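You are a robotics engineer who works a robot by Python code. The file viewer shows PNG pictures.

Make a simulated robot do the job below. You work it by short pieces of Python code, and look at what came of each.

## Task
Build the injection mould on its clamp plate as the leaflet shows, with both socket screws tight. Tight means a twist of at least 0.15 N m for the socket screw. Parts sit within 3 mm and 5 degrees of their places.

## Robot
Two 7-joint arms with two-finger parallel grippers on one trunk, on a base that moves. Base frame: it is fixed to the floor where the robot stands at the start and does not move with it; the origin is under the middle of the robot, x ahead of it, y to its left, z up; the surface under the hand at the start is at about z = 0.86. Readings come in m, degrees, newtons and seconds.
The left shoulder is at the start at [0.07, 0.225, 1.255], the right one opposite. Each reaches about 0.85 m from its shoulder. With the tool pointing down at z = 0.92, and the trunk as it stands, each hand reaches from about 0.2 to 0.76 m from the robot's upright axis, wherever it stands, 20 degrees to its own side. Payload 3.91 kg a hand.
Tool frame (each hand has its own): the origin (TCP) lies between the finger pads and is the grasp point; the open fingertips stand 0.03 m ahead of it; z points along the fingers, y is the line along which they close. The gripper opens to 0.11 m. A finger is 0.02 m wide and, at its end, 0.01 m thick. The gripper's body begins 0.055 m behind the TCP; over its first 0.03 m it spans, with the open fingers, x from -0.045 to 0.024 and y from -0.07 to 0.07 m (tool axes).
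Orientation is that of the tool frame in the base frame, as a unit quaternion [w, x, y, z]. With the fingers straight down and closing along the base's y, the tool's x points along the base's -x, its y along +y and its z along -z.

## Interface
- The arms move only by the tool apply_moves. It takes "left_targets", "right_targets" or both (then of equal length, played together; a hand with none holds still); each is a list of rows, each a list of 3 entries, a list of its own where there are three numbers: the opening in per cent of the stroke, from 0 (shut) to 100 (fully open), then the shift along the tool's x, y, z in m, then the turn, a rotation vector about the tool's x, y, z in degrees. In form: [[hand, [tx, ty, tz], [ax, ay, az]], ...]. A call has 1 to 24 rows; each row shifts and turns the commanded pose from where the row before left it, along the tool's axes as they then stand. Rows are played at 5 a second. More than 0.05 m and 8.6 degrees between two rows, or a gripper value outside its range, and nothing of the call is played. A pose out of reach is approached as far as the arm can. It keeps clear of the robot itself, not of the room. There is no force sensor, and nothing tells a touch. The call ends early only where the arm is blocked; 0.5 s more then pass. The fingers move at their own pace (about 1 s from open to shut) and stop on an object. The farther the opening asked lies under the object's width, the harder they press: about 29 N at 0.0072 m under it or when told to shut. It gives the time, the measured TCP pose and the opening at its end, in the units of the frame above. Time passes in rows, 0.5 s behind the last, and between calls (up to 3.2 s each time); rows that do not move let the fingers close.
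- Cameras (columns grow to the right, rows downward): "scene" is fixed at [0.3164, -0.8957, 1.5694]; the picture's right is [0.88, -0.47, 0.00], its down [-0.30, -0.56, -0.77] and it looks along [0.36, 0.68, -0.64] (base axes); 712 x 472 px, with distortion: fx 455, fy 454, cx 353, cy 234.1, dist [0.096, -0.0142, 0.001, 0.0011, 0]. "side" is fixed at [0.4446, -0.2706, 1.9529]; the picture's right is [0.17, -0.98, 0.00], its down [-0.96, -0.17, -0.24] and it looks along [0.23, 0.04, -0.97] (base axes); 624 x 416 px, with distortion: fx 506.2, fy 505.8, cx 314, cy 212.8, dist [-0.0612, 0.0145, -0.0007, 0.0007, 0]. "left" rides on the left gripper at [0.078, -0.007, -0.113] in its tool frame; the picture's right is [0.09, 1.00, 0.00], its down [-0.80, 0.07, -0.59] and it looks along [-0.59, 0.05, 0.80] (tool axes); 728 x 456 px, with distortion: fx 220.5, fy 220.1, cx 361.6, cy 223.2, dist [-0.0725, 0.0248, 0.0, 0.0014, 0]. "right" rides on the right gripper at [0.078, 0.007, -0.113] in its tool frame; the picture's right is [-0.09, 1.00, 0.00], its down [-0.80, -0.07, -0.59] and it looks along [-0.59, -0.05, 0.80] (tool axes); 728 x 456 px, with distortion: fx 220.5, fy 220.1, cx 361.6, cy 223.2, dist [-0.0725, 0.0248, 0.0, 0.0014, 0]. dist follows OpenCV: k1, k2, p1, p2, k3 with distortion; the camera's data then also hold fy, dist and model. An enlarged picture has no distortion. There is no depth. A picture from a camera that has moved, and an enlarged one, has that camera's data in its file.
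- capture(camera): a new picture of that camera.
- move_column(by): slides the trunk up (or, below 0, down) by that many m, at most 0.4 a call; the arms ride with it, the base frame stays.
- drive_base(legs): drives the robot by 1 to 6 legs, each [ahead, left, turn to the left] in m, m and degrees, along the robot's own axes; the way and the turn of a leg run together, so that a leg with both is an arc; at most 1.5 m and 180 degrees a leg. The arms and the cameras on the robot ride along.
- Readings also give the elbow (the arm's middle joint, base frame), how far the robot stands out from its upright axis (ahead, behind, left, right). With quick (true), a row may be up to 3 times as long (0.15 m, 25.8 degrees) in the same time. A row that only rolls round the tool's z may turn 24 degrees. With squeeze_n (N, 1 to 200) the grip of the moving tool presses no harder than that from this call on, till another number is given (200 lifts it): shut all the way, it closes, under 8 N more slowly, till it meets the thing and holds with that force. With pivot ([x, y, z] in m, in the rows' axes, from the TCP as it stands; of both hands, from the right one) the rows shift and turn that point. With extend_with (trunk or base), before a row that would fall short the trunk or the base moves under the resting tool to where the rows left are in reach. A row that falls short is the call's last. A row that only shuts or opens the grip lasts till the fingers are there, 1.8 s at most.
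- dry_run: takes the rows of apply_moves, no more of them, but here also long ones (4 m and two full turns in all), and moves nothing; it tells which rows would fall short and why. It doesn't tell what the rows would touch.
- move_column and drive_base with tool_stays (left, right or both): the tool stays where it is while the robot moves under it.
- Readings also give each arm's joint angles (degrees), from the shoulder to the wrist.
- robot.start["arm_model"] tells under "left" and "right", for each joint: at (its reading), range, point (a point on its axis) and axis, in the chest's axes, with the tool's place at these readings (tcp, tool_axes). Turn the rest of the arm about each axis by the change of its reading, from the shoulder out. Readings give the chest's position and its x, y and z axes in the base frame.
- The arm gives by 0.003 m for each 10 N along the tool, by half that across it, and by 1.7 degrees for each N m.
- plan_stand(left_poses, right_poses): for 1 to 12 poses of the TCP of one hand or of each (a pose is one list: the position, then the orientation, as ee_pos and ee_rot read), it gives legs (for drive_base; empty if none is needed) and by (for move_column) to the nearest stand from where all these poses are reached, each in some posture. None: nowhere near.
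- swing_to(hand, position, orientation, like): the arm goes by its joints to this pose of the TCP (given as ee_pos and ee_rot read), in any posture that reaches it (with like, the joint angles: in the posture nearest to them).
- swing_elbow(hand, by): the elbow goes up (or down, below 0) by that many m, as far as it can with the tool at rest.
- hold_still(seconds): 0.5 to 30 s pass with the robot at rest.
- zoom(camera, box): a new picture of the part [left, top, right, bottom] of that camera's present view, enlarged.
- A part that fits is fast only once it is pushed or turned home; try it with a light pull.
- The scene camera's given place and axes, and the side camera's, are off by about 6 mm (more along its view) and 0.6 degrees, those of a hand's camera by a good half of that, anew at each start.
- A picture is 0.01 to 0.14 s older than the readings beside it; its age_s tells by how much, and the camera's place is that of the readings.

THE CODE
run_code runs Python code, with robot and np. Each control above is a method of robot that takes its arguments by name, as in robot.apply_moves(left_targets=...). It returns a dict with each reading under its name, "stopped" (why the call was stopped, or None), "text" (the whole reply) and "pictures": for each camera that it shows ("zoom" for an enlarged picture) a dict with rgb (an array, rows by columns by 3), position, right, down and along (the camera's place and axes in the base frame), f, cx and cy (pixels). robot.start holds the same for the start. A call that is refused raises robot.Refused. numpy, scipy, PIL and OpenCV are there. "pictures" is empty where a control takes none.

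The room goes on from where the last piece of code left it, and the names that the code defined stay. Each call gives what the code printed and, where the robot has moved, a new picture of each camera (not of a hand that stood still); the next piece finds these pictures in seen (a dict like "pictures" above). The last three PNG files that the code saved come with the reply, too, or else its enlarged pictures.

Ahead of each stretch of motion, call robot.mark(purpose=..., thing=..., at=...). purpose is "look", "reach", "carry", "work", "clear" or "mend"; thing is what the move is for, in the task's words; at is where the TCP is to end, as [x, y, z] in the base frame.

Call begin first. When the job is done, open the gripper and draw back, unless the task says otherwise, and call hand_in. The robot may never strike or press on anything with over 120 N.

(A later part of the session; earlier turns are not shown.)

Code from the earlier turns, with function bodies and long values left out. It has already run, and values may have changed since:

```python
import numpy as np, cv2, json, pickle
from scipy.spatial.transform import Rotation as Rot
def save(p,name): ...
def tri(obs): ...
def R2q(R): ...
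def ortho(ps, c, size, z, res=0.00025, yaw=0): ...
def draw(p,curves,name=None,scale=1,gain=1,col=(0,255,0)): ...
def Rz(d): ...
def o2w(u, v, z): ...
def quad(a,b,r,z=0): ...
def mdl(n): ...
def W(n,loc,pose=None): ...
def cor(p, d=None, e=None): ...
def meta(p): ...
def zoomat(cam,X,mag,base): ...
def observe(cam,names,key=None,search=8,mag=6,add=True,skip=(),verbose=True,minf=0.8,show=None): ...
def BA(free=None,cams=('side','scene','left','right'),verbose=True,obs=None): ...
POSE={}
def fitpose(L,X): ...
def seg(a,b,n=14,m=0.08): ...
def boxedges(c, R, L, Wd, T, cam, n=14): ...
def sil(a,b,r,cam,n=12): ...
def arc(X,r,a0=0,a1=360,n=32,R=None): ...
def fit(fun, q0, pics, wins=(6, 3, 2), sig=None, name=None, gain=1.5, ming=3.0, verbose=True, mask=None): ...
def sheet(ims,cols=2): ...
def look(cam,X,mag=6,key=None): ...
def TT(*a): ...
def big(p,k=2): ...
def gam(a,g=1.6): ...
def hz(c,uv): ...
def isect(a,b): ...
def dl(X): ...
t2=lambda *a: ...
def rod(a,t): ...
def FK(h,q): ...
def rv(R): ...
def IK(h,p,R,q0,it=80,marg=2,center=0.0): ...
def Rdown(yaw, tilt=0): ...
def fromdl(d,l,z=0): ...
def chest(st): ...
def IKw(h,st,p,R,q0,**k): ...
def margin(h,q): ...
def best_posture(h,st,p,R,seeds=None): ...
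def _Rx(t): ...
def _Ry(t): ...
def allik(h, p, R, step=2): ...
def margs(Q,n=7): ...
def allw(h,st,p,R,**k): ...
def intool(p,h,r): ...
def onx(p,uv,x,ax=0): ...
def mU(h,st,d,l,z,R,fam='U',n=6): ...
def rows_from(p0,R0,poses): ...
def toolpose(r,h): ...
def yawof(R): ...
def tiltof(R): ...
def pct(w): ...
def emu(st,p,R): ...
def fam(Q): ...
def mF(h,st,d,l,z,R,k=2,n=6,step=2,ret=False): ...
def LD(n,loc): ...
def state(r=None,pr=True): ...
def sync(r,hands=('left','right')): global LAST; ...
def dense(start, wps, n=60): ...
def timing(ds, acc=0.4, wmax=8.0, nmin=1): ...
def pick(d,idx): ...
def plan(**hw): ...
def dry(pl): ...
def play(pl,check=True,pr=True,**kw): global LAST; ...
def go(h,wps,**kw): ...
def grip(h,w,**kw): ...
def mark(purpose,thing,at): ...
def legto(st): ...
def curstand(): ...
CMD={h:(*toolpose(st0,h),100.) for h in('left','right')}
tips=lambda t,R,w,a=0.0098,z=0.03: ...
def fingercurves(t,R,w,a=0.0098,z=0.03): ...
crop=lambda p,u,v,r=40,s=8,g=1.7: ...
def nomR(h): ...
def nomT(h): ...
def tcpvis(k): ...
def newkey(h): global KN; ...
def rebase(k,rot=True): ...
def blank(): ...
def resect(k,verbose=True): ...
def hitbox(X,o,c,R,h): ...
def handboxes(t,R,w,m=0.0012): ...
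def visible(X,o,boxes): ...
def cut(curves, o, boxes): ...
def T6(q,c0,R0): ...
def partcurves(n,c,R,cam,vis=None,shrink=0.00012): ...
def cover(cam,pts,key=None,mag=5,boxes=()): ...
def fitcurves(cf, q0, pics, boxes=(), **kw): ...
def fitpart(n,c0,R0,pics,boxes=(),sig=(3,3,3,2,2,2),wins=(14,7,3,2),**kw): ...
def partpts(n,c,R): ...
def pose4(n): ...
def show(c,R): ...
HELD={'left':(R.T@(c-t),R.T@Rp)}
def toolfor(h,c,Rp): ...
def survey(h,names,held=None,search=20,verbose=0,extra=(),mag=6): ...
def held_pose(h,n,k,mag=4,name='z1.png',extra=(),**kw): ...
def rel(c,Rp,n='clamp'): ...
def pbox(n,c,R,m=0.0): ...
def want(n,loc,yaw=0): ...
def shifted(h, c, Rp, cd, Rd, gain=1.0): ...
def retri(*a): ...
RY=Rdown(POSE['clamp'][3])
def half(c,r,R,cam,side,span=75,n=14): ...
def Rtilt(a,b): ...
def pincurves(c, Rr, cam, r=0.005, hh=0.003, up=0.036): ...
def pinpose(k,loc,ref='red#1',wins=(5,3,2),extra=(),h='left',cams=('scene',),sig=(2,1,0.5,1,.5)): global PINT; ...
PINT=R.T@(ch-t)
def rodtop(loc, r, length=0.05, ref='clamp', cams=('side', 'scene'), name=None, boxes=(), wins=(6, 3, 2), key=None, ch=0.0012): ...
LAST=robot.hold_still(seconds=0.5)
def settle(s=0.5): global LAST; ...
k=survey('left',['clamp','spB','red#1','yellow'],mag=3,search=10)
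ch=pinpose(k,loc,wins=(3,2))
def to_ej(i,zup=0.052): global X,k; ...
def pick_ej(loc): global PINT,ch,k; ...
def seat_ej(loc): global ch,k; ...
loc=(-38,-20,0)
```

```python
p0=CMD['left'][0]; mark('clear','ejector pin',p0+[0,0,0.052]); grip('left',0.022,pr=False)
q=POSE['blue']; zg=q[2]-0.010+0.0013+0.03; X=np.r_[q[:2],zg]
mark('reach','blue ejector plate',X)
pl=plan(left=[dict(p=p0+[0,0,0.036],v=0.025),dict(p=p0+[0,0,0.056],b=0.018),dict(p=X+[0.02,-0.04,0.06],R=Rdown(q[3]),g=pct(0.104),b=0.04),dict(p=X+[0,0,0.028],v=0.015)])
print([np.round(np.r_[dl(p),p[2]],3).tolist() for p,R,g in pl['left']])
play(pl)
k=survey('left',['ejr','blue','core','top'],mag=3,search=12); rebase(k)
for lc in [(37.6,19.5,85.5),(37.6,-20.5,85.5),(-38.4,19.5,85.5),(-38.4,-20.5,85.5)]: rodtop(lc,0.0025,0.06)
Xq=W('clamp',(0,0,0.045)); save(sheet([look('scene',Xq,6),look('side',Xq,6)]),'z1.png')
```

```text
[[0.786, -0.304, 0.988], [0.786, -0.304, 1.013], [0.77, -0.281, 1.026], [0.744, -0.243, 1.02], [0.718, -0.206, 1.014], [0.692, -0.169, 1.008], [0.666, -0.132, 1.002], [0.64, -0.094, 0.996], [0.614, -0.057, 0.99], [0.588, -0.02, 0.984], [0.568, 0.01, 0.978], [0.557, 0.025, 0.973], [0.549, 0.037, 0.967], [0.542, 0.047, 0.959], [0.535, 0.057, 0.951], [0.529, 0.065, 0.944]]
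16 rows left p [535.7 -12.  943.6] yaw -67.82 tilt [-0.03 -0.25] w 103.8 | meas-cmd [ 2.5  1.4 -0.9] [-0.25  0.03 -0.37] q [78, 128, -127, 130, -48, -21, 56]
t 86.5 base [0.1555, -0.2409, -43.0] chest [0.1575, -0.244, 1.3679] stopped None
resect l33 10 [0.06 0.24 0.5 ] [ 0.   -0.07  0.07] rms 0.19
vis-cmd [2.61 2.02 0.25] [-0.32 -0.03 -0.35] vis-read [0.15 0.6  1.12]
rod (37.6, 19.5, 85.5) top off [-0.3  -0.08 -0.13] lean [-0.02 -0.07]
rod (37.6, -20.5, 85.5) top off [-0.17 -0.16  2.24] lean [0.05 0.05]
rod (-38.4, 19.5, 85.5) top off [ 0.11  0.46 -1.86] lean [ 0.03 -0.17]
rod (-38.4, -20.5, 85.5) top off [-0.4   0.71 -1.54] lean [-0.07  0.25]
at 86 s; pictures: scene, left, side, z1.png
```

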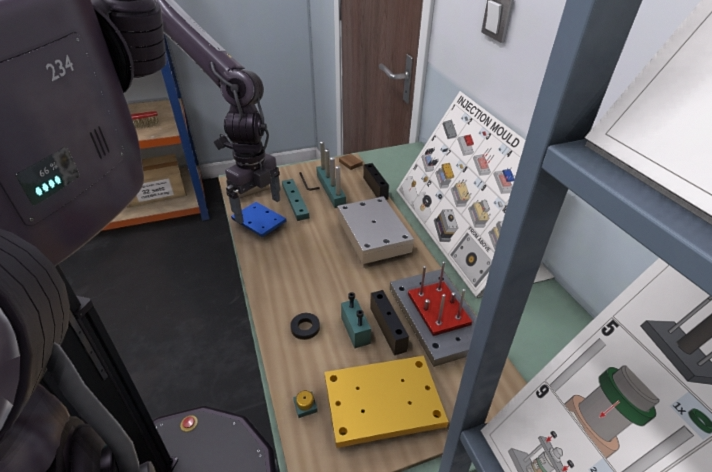

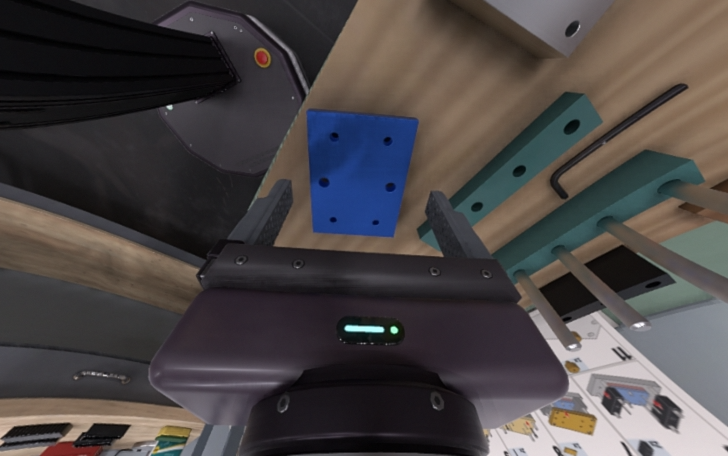

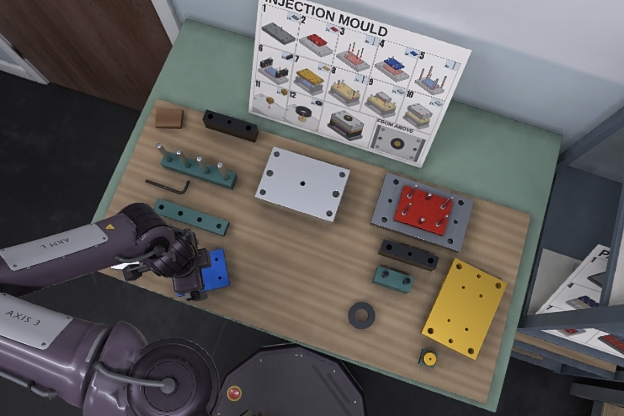

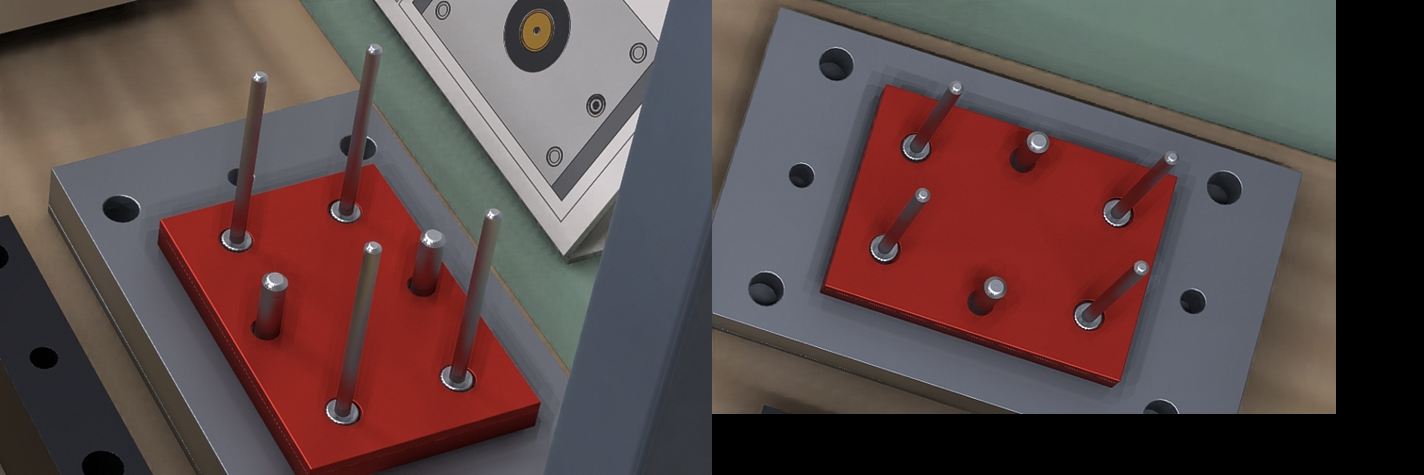

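```python
a,b=look('scene',Xq,6),look('side',Xq,6)
for u,v in [((259,76),(210,194)),((375,48),(245,87)),((372,246),(429,267)),((494,213),(459,157))]:
    Y,e=tri([(a,u),(b,v)]); print(pose4('clamp')[1].T@(Y-pose4('clamp')[0])*1e3,e*1e3)
go('left',[dict(p=X+[0,0,0.012],R=Rdown(q[3]),v=0.012,g=pct(0.098)),dict(p=X,v=0.008)],pr=False)
grip('left',0.0)
k=survey('left',['ejr','core','top'],mag=3,search=12); t,R=tcpvis(k); c0,R0=pose4('blue'); HELD['left']=(R.T@(c0-t),R.T@R0); HELD['left'][0][1]=-0.0002
c,Rp=held_pose('left','blue',k,wins=(20,10,4,2)); rebase(k)
```

```text
[-38.9495 -19.8631  85.9927] [0.1235 0.1235]
[-38.0635  20.0953  86.4457] [0.0555 0.0555]
[ 37.3229 -20.8694  86.43  ] [0.1142 0.1142]
[37.1316 19.5971 86.11  ] [0.083 0.083]
1 rows left p [532.8 -14.2 914.4] yaw -67.32 tilt [-0.06  0.32] w 79.9 | meas-cmd [-0.4 -0.8 -2.1] [0.32 0.06 0.14] q [80, 122, -134, 126, -41, -23, 57]
t 90.0 base [0.1555, -0.2409, -43.0] chest [0.1576, -0.2425, 1.3696] stopped None
resect l34 3 [0.23 0.25 1.38] [ 0.1  -0.26  0.02] rms 0.11
fit [ 0.25 -0.34 -0.44  0.03  0.35  0.05] sd [0.01 0.01 0.03 0.04 0.06 0.02] inl [(128, 236), (86, 236)]
held [533.42 -13.79 894.72] yaw -67.41 tilt [ 0.35 -0.03] in tool [ 0.46 -0.11 19.97]
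vis-cmd [ 0.43 -0.87 -1.77] [ 0.35 -0.06  0.22] vis-read [ 0.87 -0.09  0.29]
at 90 s; pictures: scene, left, side, z1.png
```

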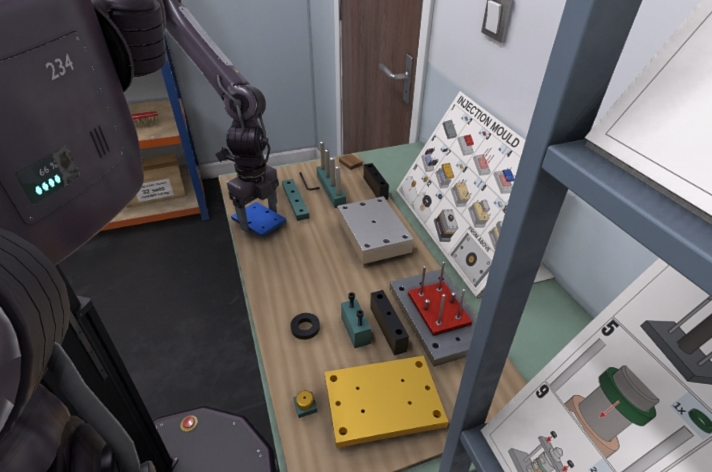

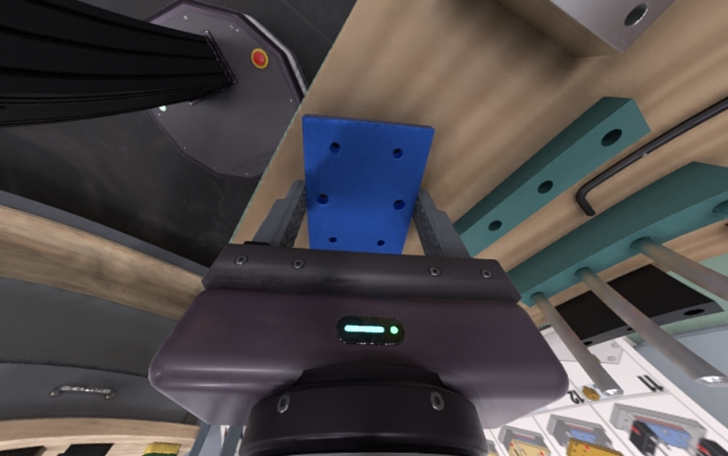

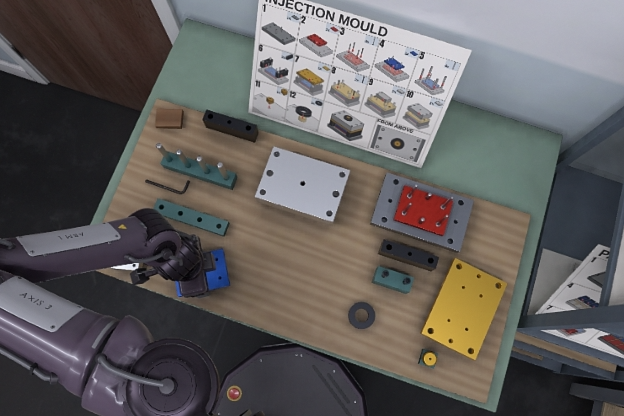

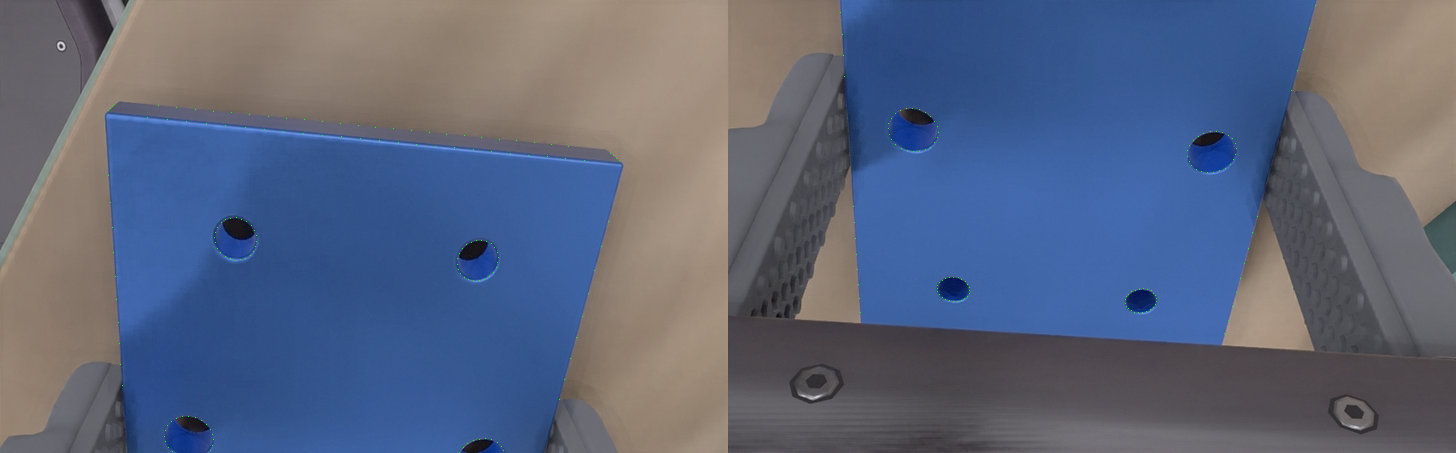

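```python
BT=(-0.55,-0.25); BY=-0.3
pt,Rt=toolfor('left',*want('clamp',(*BT,86.2+10+9),BY)); p0=CMD['left'][0]
mark('carry','blue ejector plate',toolfor('left',*want('clamp',(0,0,22)))[0])
pl=plan(left=[dict(p=p0+[0,0,0.05],v=0.025,b=0.035),dict(p=[0.68,-0.27,1.035],R=Rdown(-88),b=0.1),dict(p=pt+[0,0,0.014],R=Rt,b=0.012),dict(p=pt,v=0.008)])
print([np.round(np.r_[dl(p),p[2]],3).tolist() for p,R,g in pl['left']])
play(pl); settle()
def both(h,n,k,cams=('side','scene'),name='z2.png',extra=()):
    c,Rp=held_pose(h,n,k,name=None,extra=extra); rel(c,Rp); t,R=tcpvis(k); hb=handboxes(t,R,LAST[h+'_grip_width'])+list(extra)
    pics=sum([cover(cm,partpts(n,c,Rp),None,6,hb) for cm in cams],[])
    c2,R2=fitpart(n,c,Rp,pics,hb,wins=(5,3,2),name=name,sig=(1,1,1,.5,.5,.5)); rel(c2,R2)
    return (c+c2)/2,Rot.from_matrix([Rp,R2]).mean().as_matrix()
k=survey('left',['clamp','spB','yellow'],held='blue',mag=3,search=10)
c,Rp=both('left','blue',k)
```

```text
[[0.53, 0.064, 0.929], [0.533, 0.06, 0.953], [0.548, 0.042, 0.971], [0.574, 0.008, 0.982], [0.602, -0.027, 0.992], [0.629, -0.061, 1.003], [0.656, -0.096, 1.013], [0.683, -0.132, 1.022], [0.708, -0.169, 1.029], [0.732, -0.208, 1.033], [0.755, -0.247, 1.034], [0.776, -0.288, 1.033], [0.794, -0.321, 1.033], [0.803, -0.338, 1.031], [0.805, -0.343, 1.026], [0.806, -0.343, 1.018]]
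16 rows left p [ 744.5 -459.3 1020.3] yaw -98.76 tilt [ 0.56 -0.12] w 79.9 | meas-cmd [-1.9 -1.3  2.1] [-0.18 -0.04  0.05] q [92, 33, -112, 70, -70, 8, 72]
t 94.0 base [0.1555, -0.2409, -43.0] chest [0.1606, -0.246, 1.3761] stopped None
resect l35 9 [0.8  0.16 0.48] [-0.07 -0.12  0.06] rms 0.11
fit [-0.06 -0.05 -0.19 -0.14 -0.21 -0.02] sd [0.01 0.01 0.03 0.05 0.06 0.02] inl [(133, 235), (108, 235)]
held [ 745.45 -459.16  999.39] yaw -98.88 tilt [-0.32  0.28] in tool [ 0.39 -0.16 20.16]
rel to clamp [  1.23  -1.08 106.34] yaw -0.19 tilt [-0.23 -0.36]
fit [-0.11  0.15  0.15 -0.11 -0.03 -0.13] sd [0.02 0.01 0.03 0.05 0.05 0.02] inl [(122, 151), (118, 151), (154, 209)]
rel to clamp [  1.09  -1.21 106.49] yaw -0.32 tilt [-0.34 -0.4 ]
at 95 s; pictures: scene, left, side, z2.png
```

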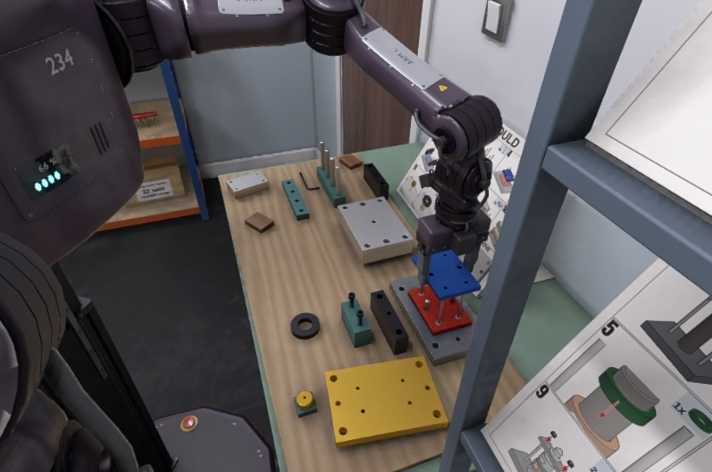

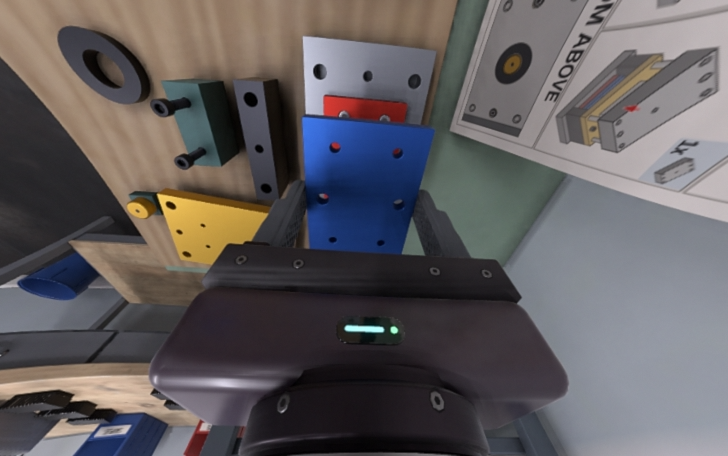

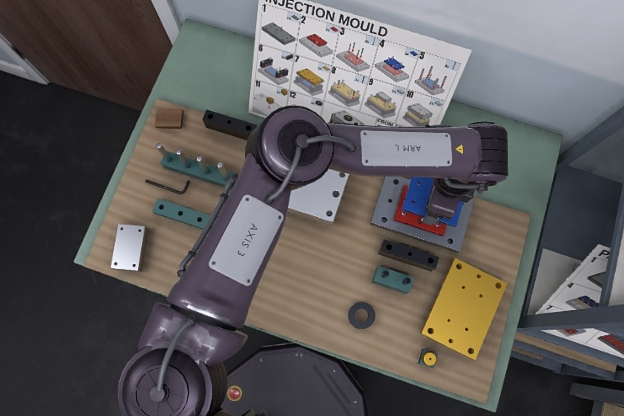

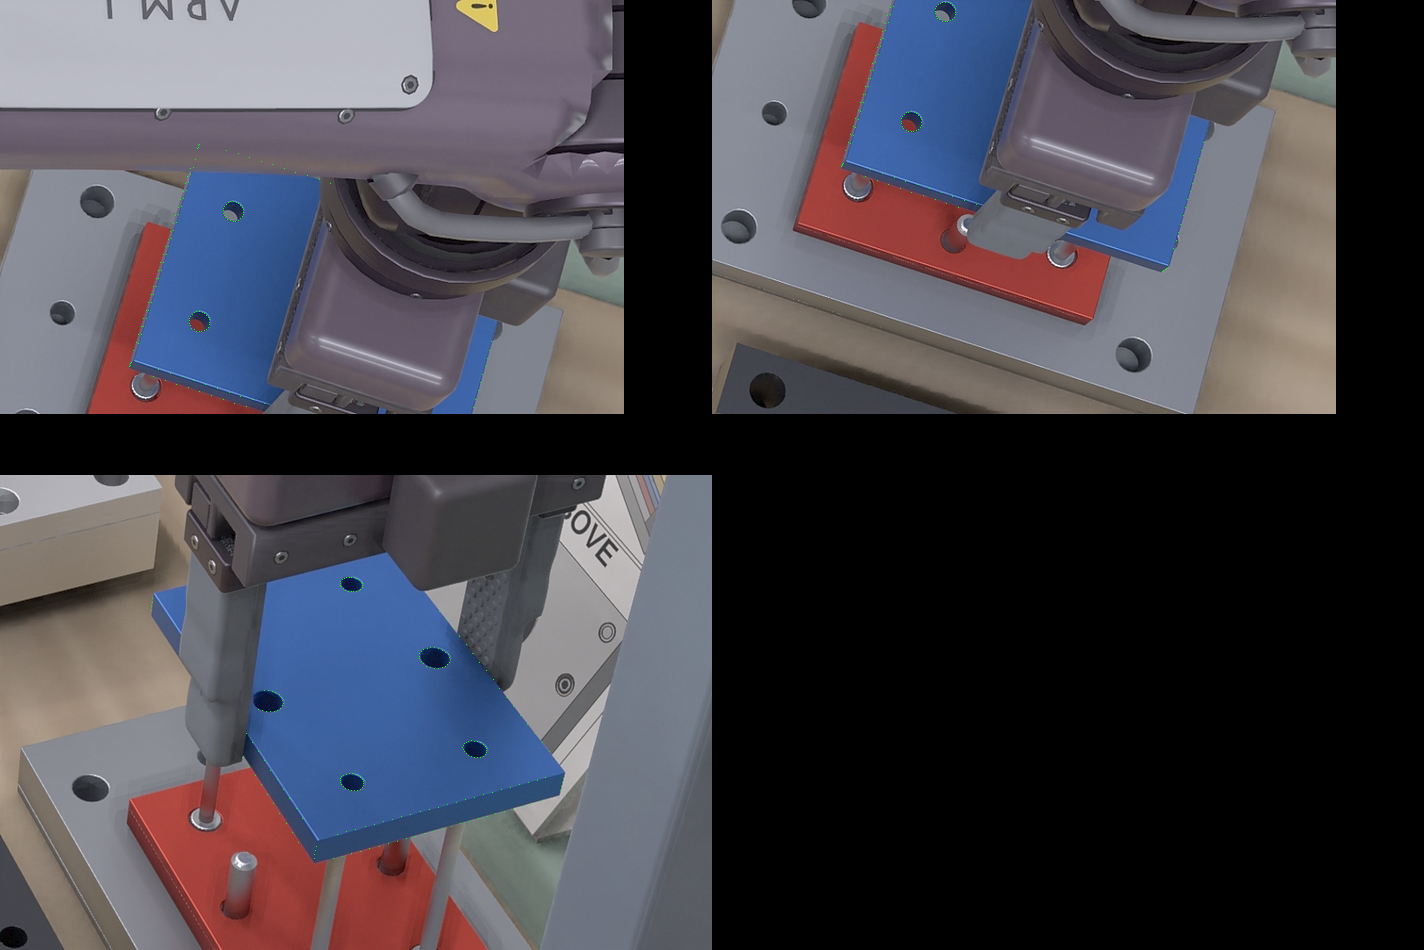

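```python
rebase(k)
p,R=shifted('left',c,Rp,*want('clamp',(*BT,86.2+10+2.2),BY))
go('left',[dict(p=p,R=R,v=0.003)],pr=False)
k=survey('left',['clamp','spB','yellow'],held='blue',mag=3,search=10)
c,Rp=both('left','blue',k,name=None); blank()
```

```text
vis-cmd [-1.06 -1.53  1.33] [-0.14 -0.1   0.12] vis-read [ 0.73 -0.05 -0.75]
resect l36 9 [-0.62 -1.12  1.05] [-0.12 -0.05  0.1 ] rms 0.15
fit [ 0.01 -0.01 -0.03  0.02 -0.02  0.01] sd [0.01 0.01 0.03 0.05 0.06 0.02] inl [(130, 235), (108, 235)]
held [ 746.01 -456.44  990.62] yaw -98.87 tilt [0.14 0.09] in tool [ 0.38 -0.15 20.19]
rel to clamp [-1.55 -0.93 97.57] yaw -0.19 tilt [-0.11  0.13]
fit [-0.09  0.02  0.27 -0.06 -0.04 -0.12] sd [0.02 0.01 0.04 0.05 0.05 0.02] inl [(122, 150), (122, 150), (150, 209)]
rel to clamp [-1.56 -1.03 97.84] yaw -0.31 tilt [-0.16  0.08]
at 96 s; pictures: scene, left, side, z1.png
```

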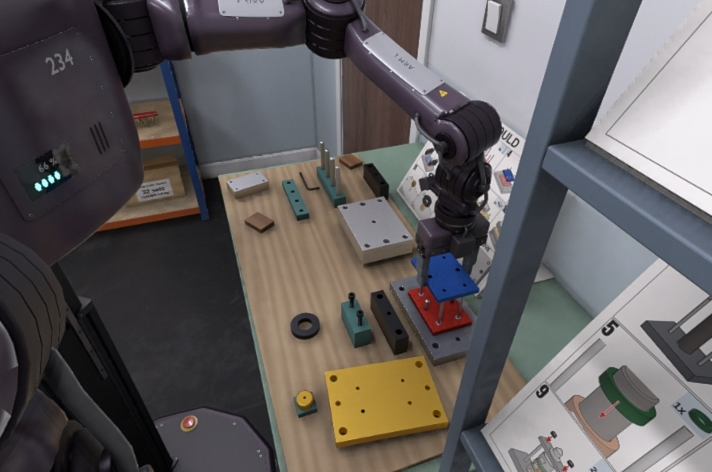

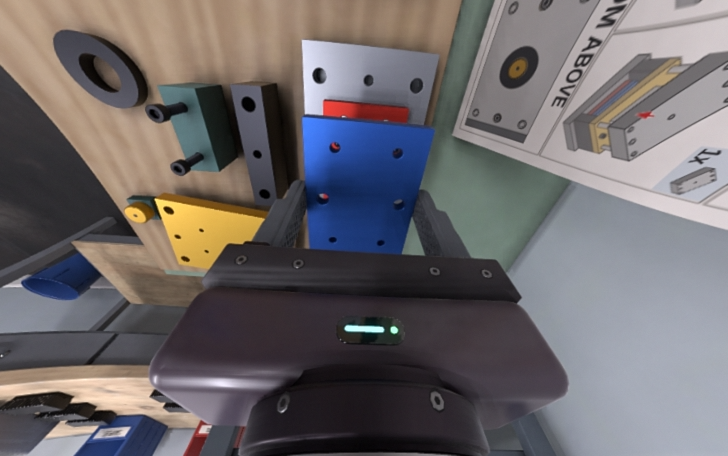

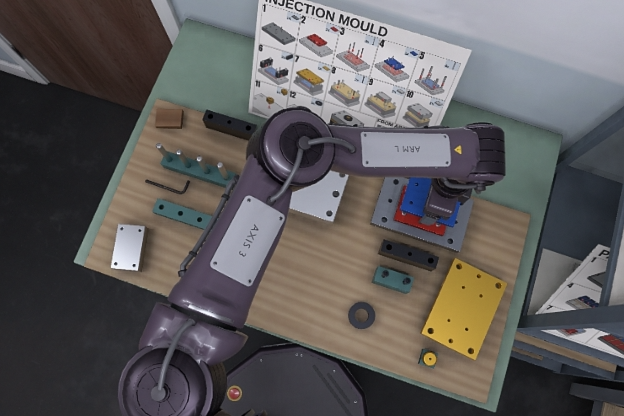

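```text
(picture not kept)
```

```python
rebase(k,rot=False)
p1,_=shifted('left',c,Rp,want('clamp',(BT[0]-0.15,BT[1]-0.1,86.2+10+1.0))[0],Rp)
go('left',[dict(p=p1,v=0.0008),dict(p=p1-[0,0,0.008],v=0.002)],pr=False)
k=survey('left',['clamp','spB','yellow'],held='blue',mag=3,search=10)
c,Rp=held_pose('left','blue',k); rel(c,Rp); print((tcpvis(k)[0]-CMD['left'][0])*1e3)
```

```text
vis-cmd [-0.53  1.24 -0.72] [-0.16  0.15  0.04] vis-read [-0.35 -0.97 -0.29]
resect l37 9 [-0.15 -0.14  1.4 ] [-0.08 -0.03  0.03] rms 0.14
fit [-0.03  0.01 -0.02  0.01 -0.08  0.01] sd [0.01 0.01 0.03 0.04 0.05 0.02] inl [(135, 235), (110, 235)]
held [ 746.25 -458.53  981.87] yaw -98.88 tilt [ 0.14 -0.06] in tool [ 0.39 -0.18 20.21]
rel to clamp [ 0.48 -0.38 88.82] yaw -0.19 tilt [0.04 0.14]
[-0.2031 -1.2064 -0.2253]
at 97 s; pictures: scene, left, side, z1.png
```

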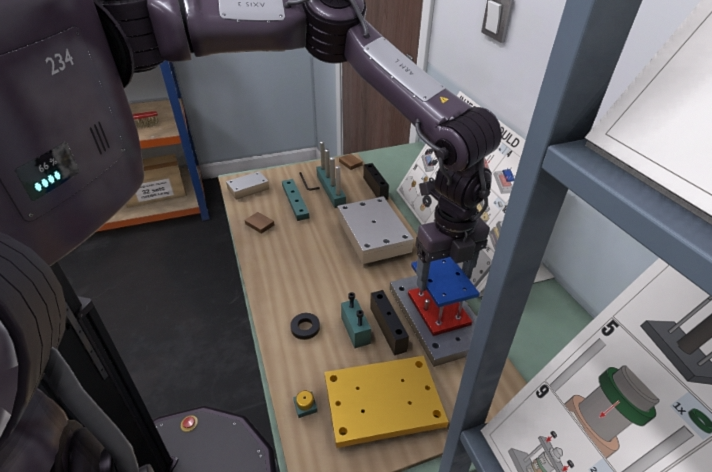

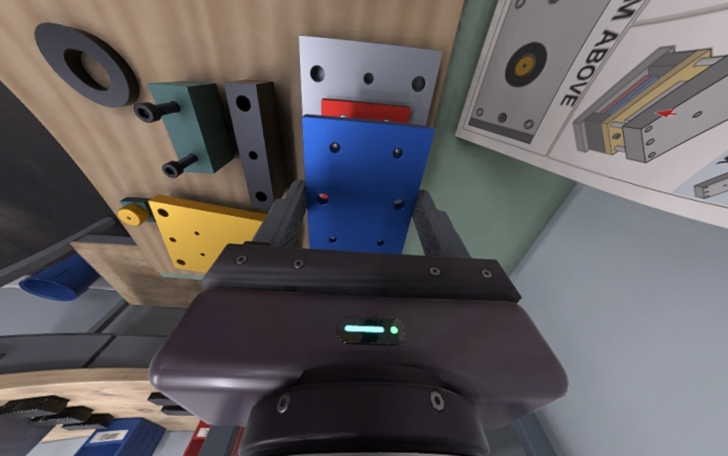

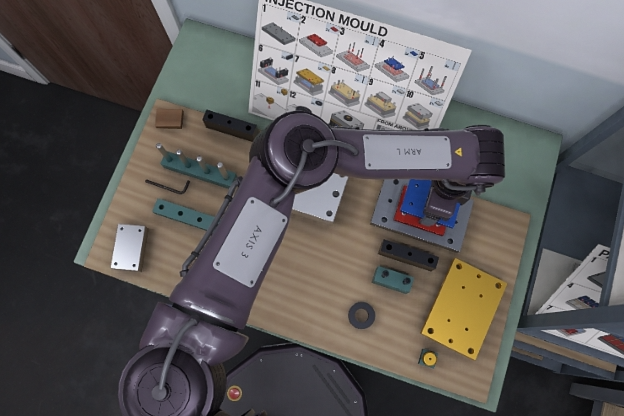

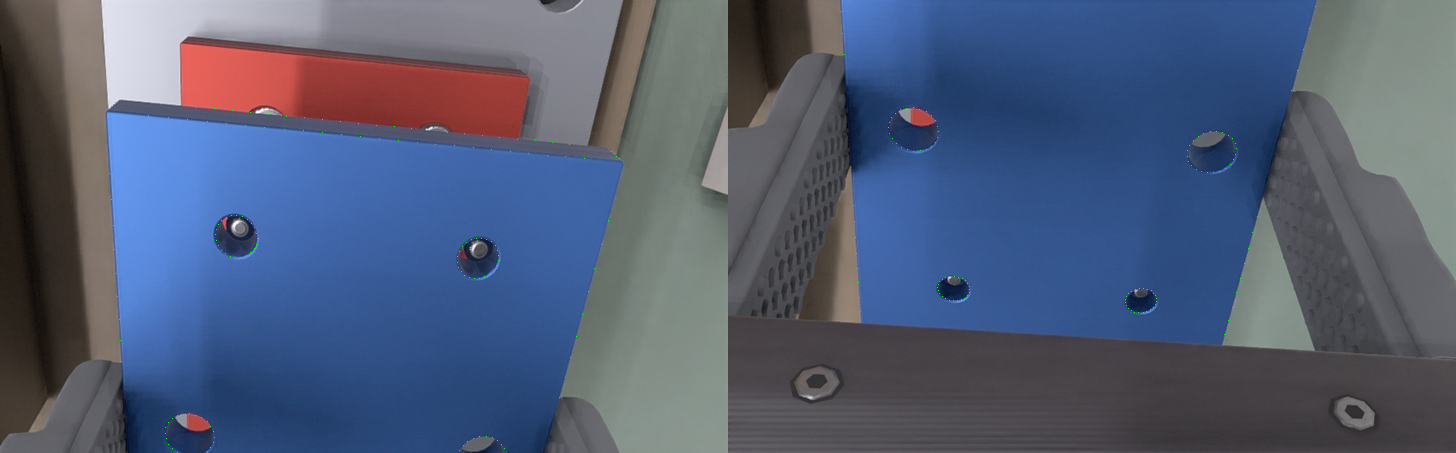

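```python
p0=CMD['left'][0]
go('left',[dict(p=p0-[0,0,0.041],v=0.012),dict(p=p0-[0,0,0.051],v=0.003)],pr=False)
k=survey('left',['clamp','spB','yellow'],held='blue',mag=3,search=10)
c,Rp=held_pose('left','blue',k); rel(c,Rp); print((tcpvis(k)[0]-CMD['left'][0])*1e3)
```

```text
resect l38 8 [ 0.05 -1.09  0.98] [-0.05 -0.08  0.05] rms 0.2
fit [-0.08  0.04  0.1  -0.04 -0.19  0.03] sd [0.01 0.01 0.03 0.05 0.06 0.02] inl [(103, 235), (84, 235)]
held [ 746.62 -457.83  931.82] yaw -98.79 tilt [-0.17  0.18] in tool [ 0.41 -0.27 20.11]
rel to clamp [-0.27 -0.12 38.78] yaw -0.10 tilt [-0.16 -0.19]
[ 0.2165 -0.4713  0.6281]
at 99 s; pictures: scene, left, side, z1.png
```

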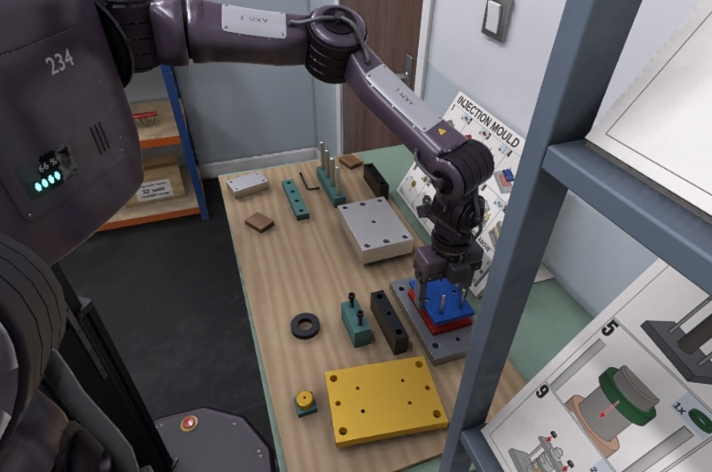

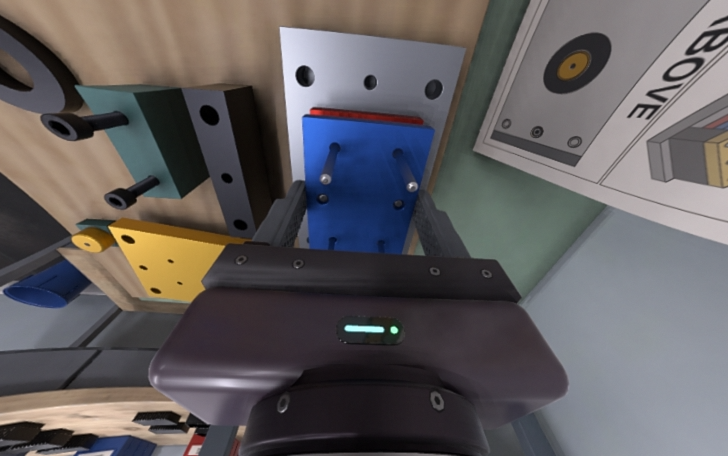

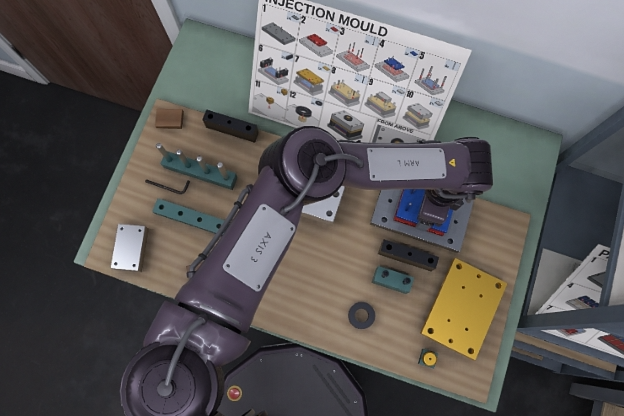

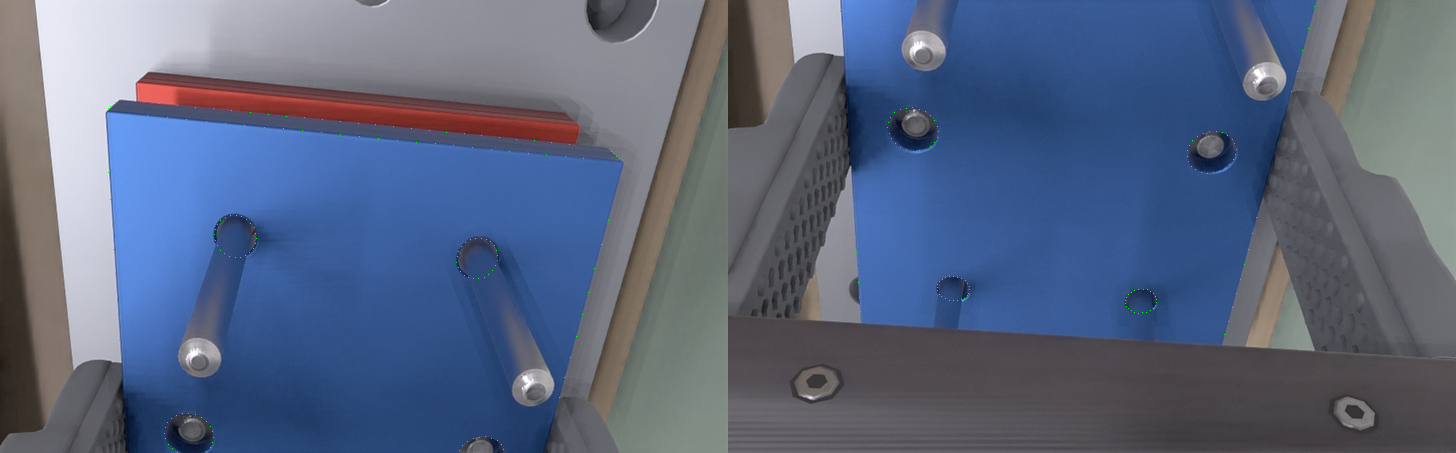

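```python
p0=CMD['left'][0]
go('left',[dict(p=p0-[0,0,0.012],v=0.007),dict(p=p0-[0,0,0.017],v=0.0025)],pr=False)
k=survey('left',['clamp','spB','yellow'],held='blue',mag=3,search=10)
c,Rp=held_pose('left','blue',k,name=None); rel(c,Rp); print((tcpvis(k)[0]-CMD['left'][0])*1e3)
save(look('scene',c+[0,0,0.02],6),'z1.png')
PIL=[retri('sA',a,'cA',b) for a,b in [((143,230),(291,59)),((228,257),(317,98)),((312,284),(342,139)),((396,310),(370,183))]]
for X in PIL: print(X*1e3,dl(X))
```

```text
resect l39 8 [-0.48 -0.43  1.45] [-0.03 -0.05 -0.  ] rms 0.23
fit [-0.   -0.01  0.04  0.07  0.04  0.03] sd [0.01 0.01 0.04 0.05 0.07 0.02] inl [(95, 235), (74, 235)]
held [ 746.29 -458.11  916.25] yaw -99.27 tilt [-0.03 -0.03] in tool [ 0.4  -0.27 20.07]
rel to clamp [ 0.06 -0.41 23.2 ] yaw -0.58 tilt [ 0.04 -0.03]
[-0.0877 -0.7921  2.0148]
[765.0373 108.4552 984.6117] [0.7408 0.2197]
[758.6095  63.1205 984.9005] [0.7411 0.1739]
[751.7151  18.7252 985.1076] [0.7408 0.129 ]
[745.8286 -25.0243 984.297 ] [0.7414 0.0848]
at 100 s; pictures: scene, left, side, z1.png
```

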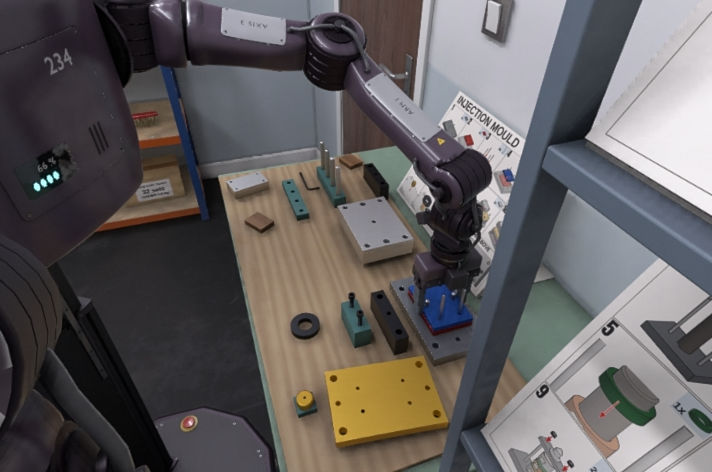

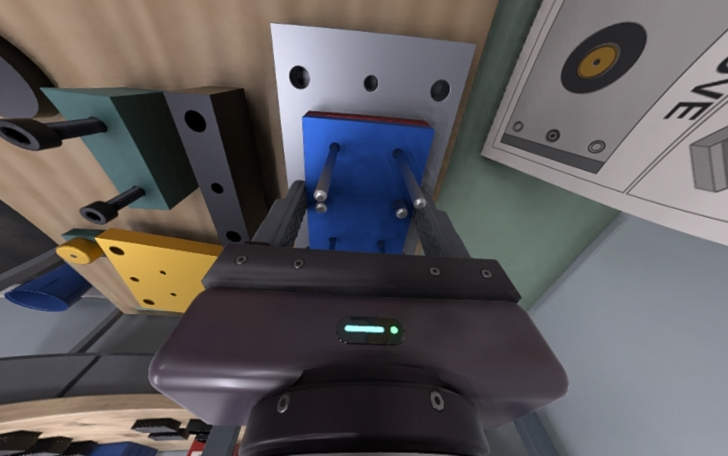

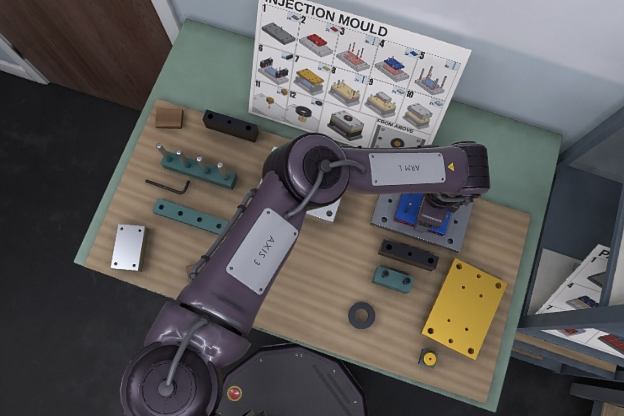

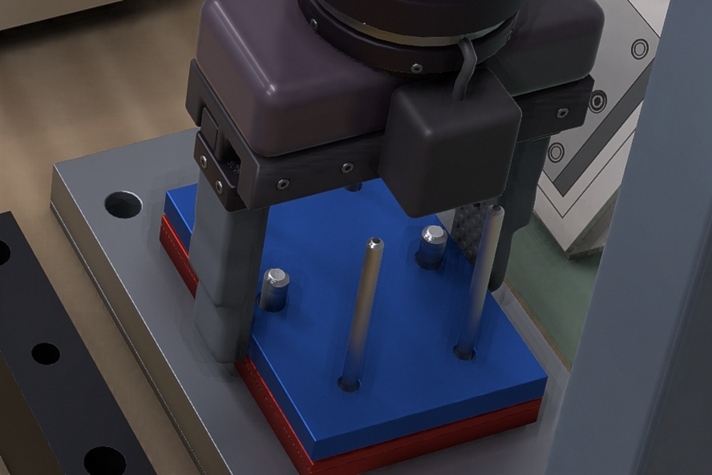

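```python
ZPI=np.mean([X[2] for X in PIL])
def to_pil(i,first=False):
    global X,k
    p0=CMD['left'][0]; zt=1.03
    mark('clear','blue ejector plate' if first else 'guide pillar',[p0[0],p0[1],zt]); grip('left',0.096 if first else 0.028,pr=False)
    X=np.r_[PIL[i][:2],ZPI]
    mark('reach','guide pillar',X-[0,0,0.012])
    go('left',[dict(p=[p0[0],p0[1],1.012],v=0.035),dict(p=[p0[0],p0[1],1.036],b=0.02),dict(p=X+[0,0,0.052],R=RY,g=pct(0.032),b=0.012),dict(p=X+[0,0,0.034],v=0.009)],pr='left')
    k=survey('left',['ejr','spA','top'],mag=3,search=12); rebase(k)
to_pil(3,True)
POSE['blue#1']=np.r_[POSE['clamp'][:2],POSE['clamp'][2]+0.022,POSE['clamp'][3]]
c0,R0=pose4('blue#1'); pics=cover('side',partpts('blue',c0,R0),None,6)+cover('scene',partpts('blue',c0,R0),None,6)
cb,Rb=fitpart('blue',c0,R0,pics,(),wins=(5,3,2),name='z1.png'); rel(cb,Rb)
```

```text
16 rows left p [ 748.3  -24.9 1017.7] yaw -98.92 tilt [-0.53  0.45] w 31.6 | meas-cmd [ 2.5  0.1 -1. ] [ 0.45  0.53 -0.24] q [91, 104, -108, 98, -73, -3, 28]
t 105.9 base [0.1555, -0.2409, -43.0] chest [0.1596, -0.2414, 1.3778] stopped None
resect l40 7 [0.26 0.18 1.95] [ 0.02 -0.04 -0.07] rms 0.1
vis-cmd [ 3.59  0.08 -0.32] [ 0.35  0.34 -0.35] vis-read [ 1.12 -0.04  0.71]
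fit [-0.35  0.06  0.16 -0.09  0.01 -0.6 ] sd [0.02 0.01 0.03 0.03 0.04 0.02] inl [(248, 300), (256, 300)]
rel to clamp [-0.01 -0.36 22.16] yaw -0.60 tilt [-0.09 -0.  ]
at 106 s; pictures: scene, left, side, z1.png
```

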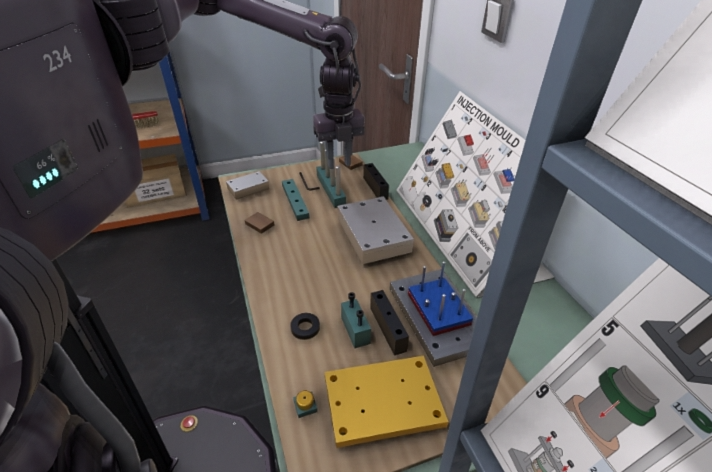

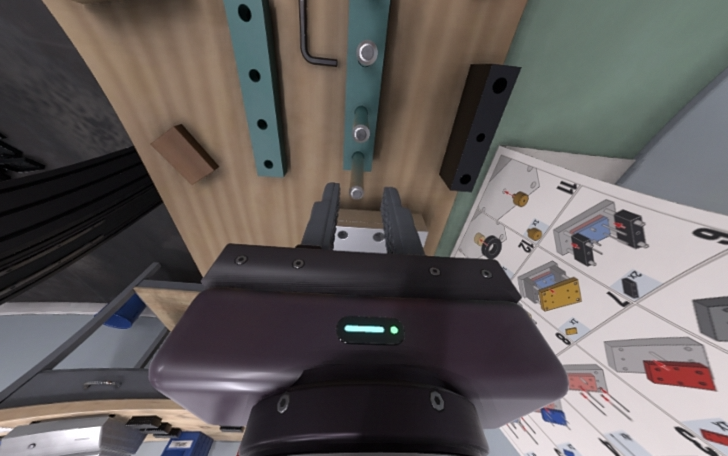

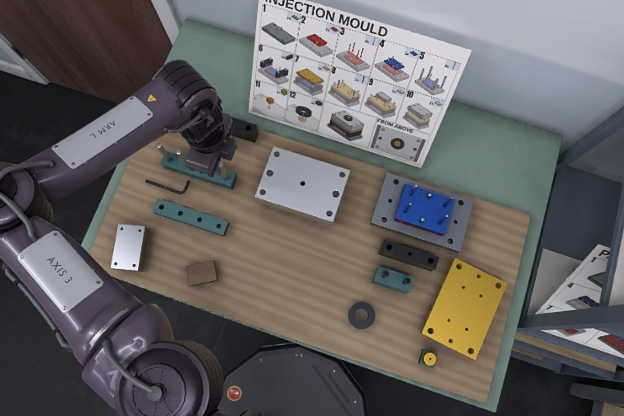

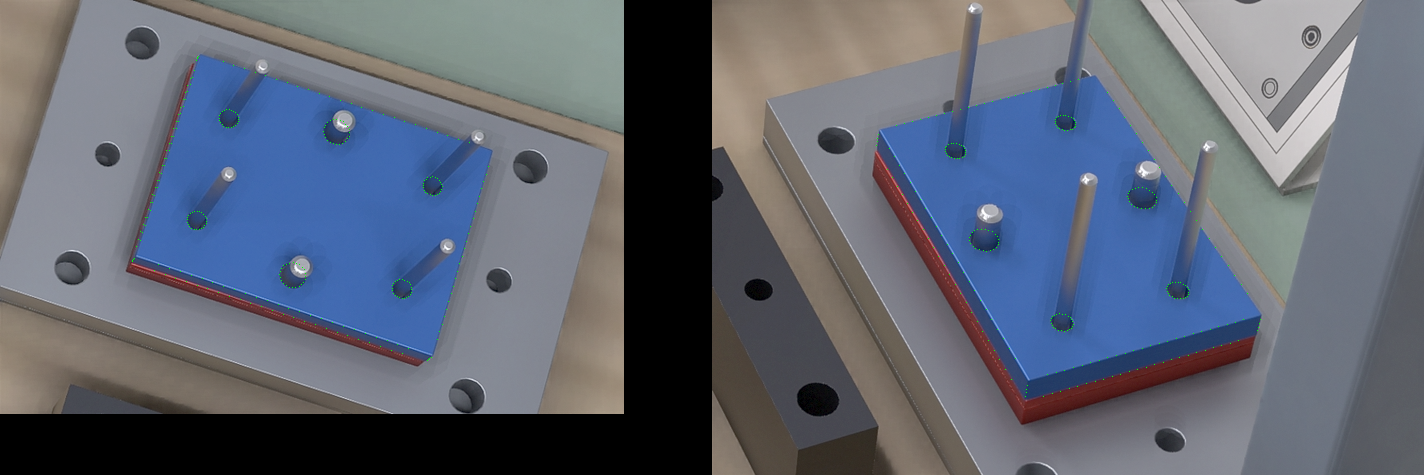

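```python
def pick_pil(loc,via=None,L=0.1133):
    global k,PINT
    go('left',[dict(p=X+[0,0,0.012],R=RY,v=0.016,g=pct(0.028)),dict(p=X-[0,0,0.012],v=0.014,g=pct(0.024))],pr=False)
    grip('left',0.0)
    assert 0.0095<LAST['left_grip_width']<0.0128
    k=survey('left',['ejr','spA','top'],mag=3,search=12); t,R=tcpvis(k); PINT=R.T@(X-[0,0,L]-t); PINT[1]=-0.0002; print('expected in tool',PINT*1e3)
    rebase(k,rot=False)
    p0=CMD['left'][0]; Xp=W('clamp',np.array(loc)/1e3)-RY@np.r_[PINT[:2],0]; Lt=PINT[2]; zc=0.939+Lt
    mark('carry','guide pillar',Xp+[0,0,Lt-0.018])
    wps=[dict(p=p0+[0,0,0.032],v=0.018),dict(p=[p0[0],p0[1],zc+0.002],b=0.028)]
    if via is not None: wps.append(dict(p=[*W('clamp',np.array(via)/1e3)[:2],zc],R=RY,b=0.05))
    wps+=[dict(p=[Xp[0],Xp[1],zc],R=RY,b=0.012),dict(p=Xp+[0,0,Lt+0.02],v=0.018),dict(p=Xp+[0,0,Lt+0.008],v=0.008)]
    pl=plan(left=wps); print([np.round(pose4('clamp')[1].T@(p-pose4('clamp')[0]-[0,0,Lt])*1e3).tolist() for p,R,g in pl['left']])
    play(pl); settle()
    k=survey('left',['clamp','spB','yellow'],mag=3,search=10)
loc=(74,45,0); pick_pil(loc,via=(-110,50,0))
t,R=tcpvis(k); PP=[look('left',t+R@PINT+[0,0,0.02],6,k),look('scene',t+R@PINT+[0,0,0.02],6),look('side',t+R@PINT+[0,0,0.02],6)]
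save(sheet([gam(p['rgb'],1.4) for p in PP]),'z1.png')
```

```text
1 rows left p [744.4 -25.3 972.8] yaw -98.60 tilt [ 0.29 -0.51] w 11.2 | meas-cmd [-1.4 -0.3  0.1] [-0.51 -0.29  0.09] q [88, 102, -113, 97, -64, -2, 28]
t 108.2 base [0.1555, -0.2409, -43.0] chest [0.1587, -0.2442, 1.3703] stopped None
resect l41 6 [ 0.93 -0.47  0.17] [-0.02 -0.16 -0.01] rms 0.13
expected in tool [  0.2962  -0.2    102.8488]
vis-cmd [-0.81  0.82  1.54] [-0.6  -0.33  0.09] vis-read [0.62 1.09 1.47]
[[-429.0, -67.0, -8.0], [-429.0, -67.0, 10.0], [-425.0, -66.0, 37.0], [-388.0, -52.0, 48.0], [-345.0, -36.0, 47.0], [-302.0, -20.0, 47.0], [-259.0, -5.0, 47.0], [-216.0, 11.0, 47.0], [-172.0, 27.0, 46.0], [-129.0, 41.0, 46.0], [-84.0, 48.0, 46.0], [-38.0, 48.0, 46.0], [8.0, 47.0, 46.0], [49.0, 46.0, 46.0], [72.0, 45.0, 42.0], [74.0, 45.0, 25.0], [74.0, 45.0, 15.0], [74.0, 45.0, 8.0]]
18 rows left p [ 781.7 -543.9 1006. ] yaw -98.60 tilt [-0.01 -0.16] w 11.2 | meas-cmd [ 1.5 -5.5  2.1] [-0.16  0.01  0.09] q [85, 3, -127, 20, -70, 32, 60]
t 112.4 base [0.1555, -0.2409, -43.0] chest [0.159, -0.2478, 1.3698] stopped None
resect l42 15 [1.05 0.33 0.21] [-0.04 -0.06 -0.01] rms 0.11
at 113 s; pictures: scene, left, side, z1.png
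```

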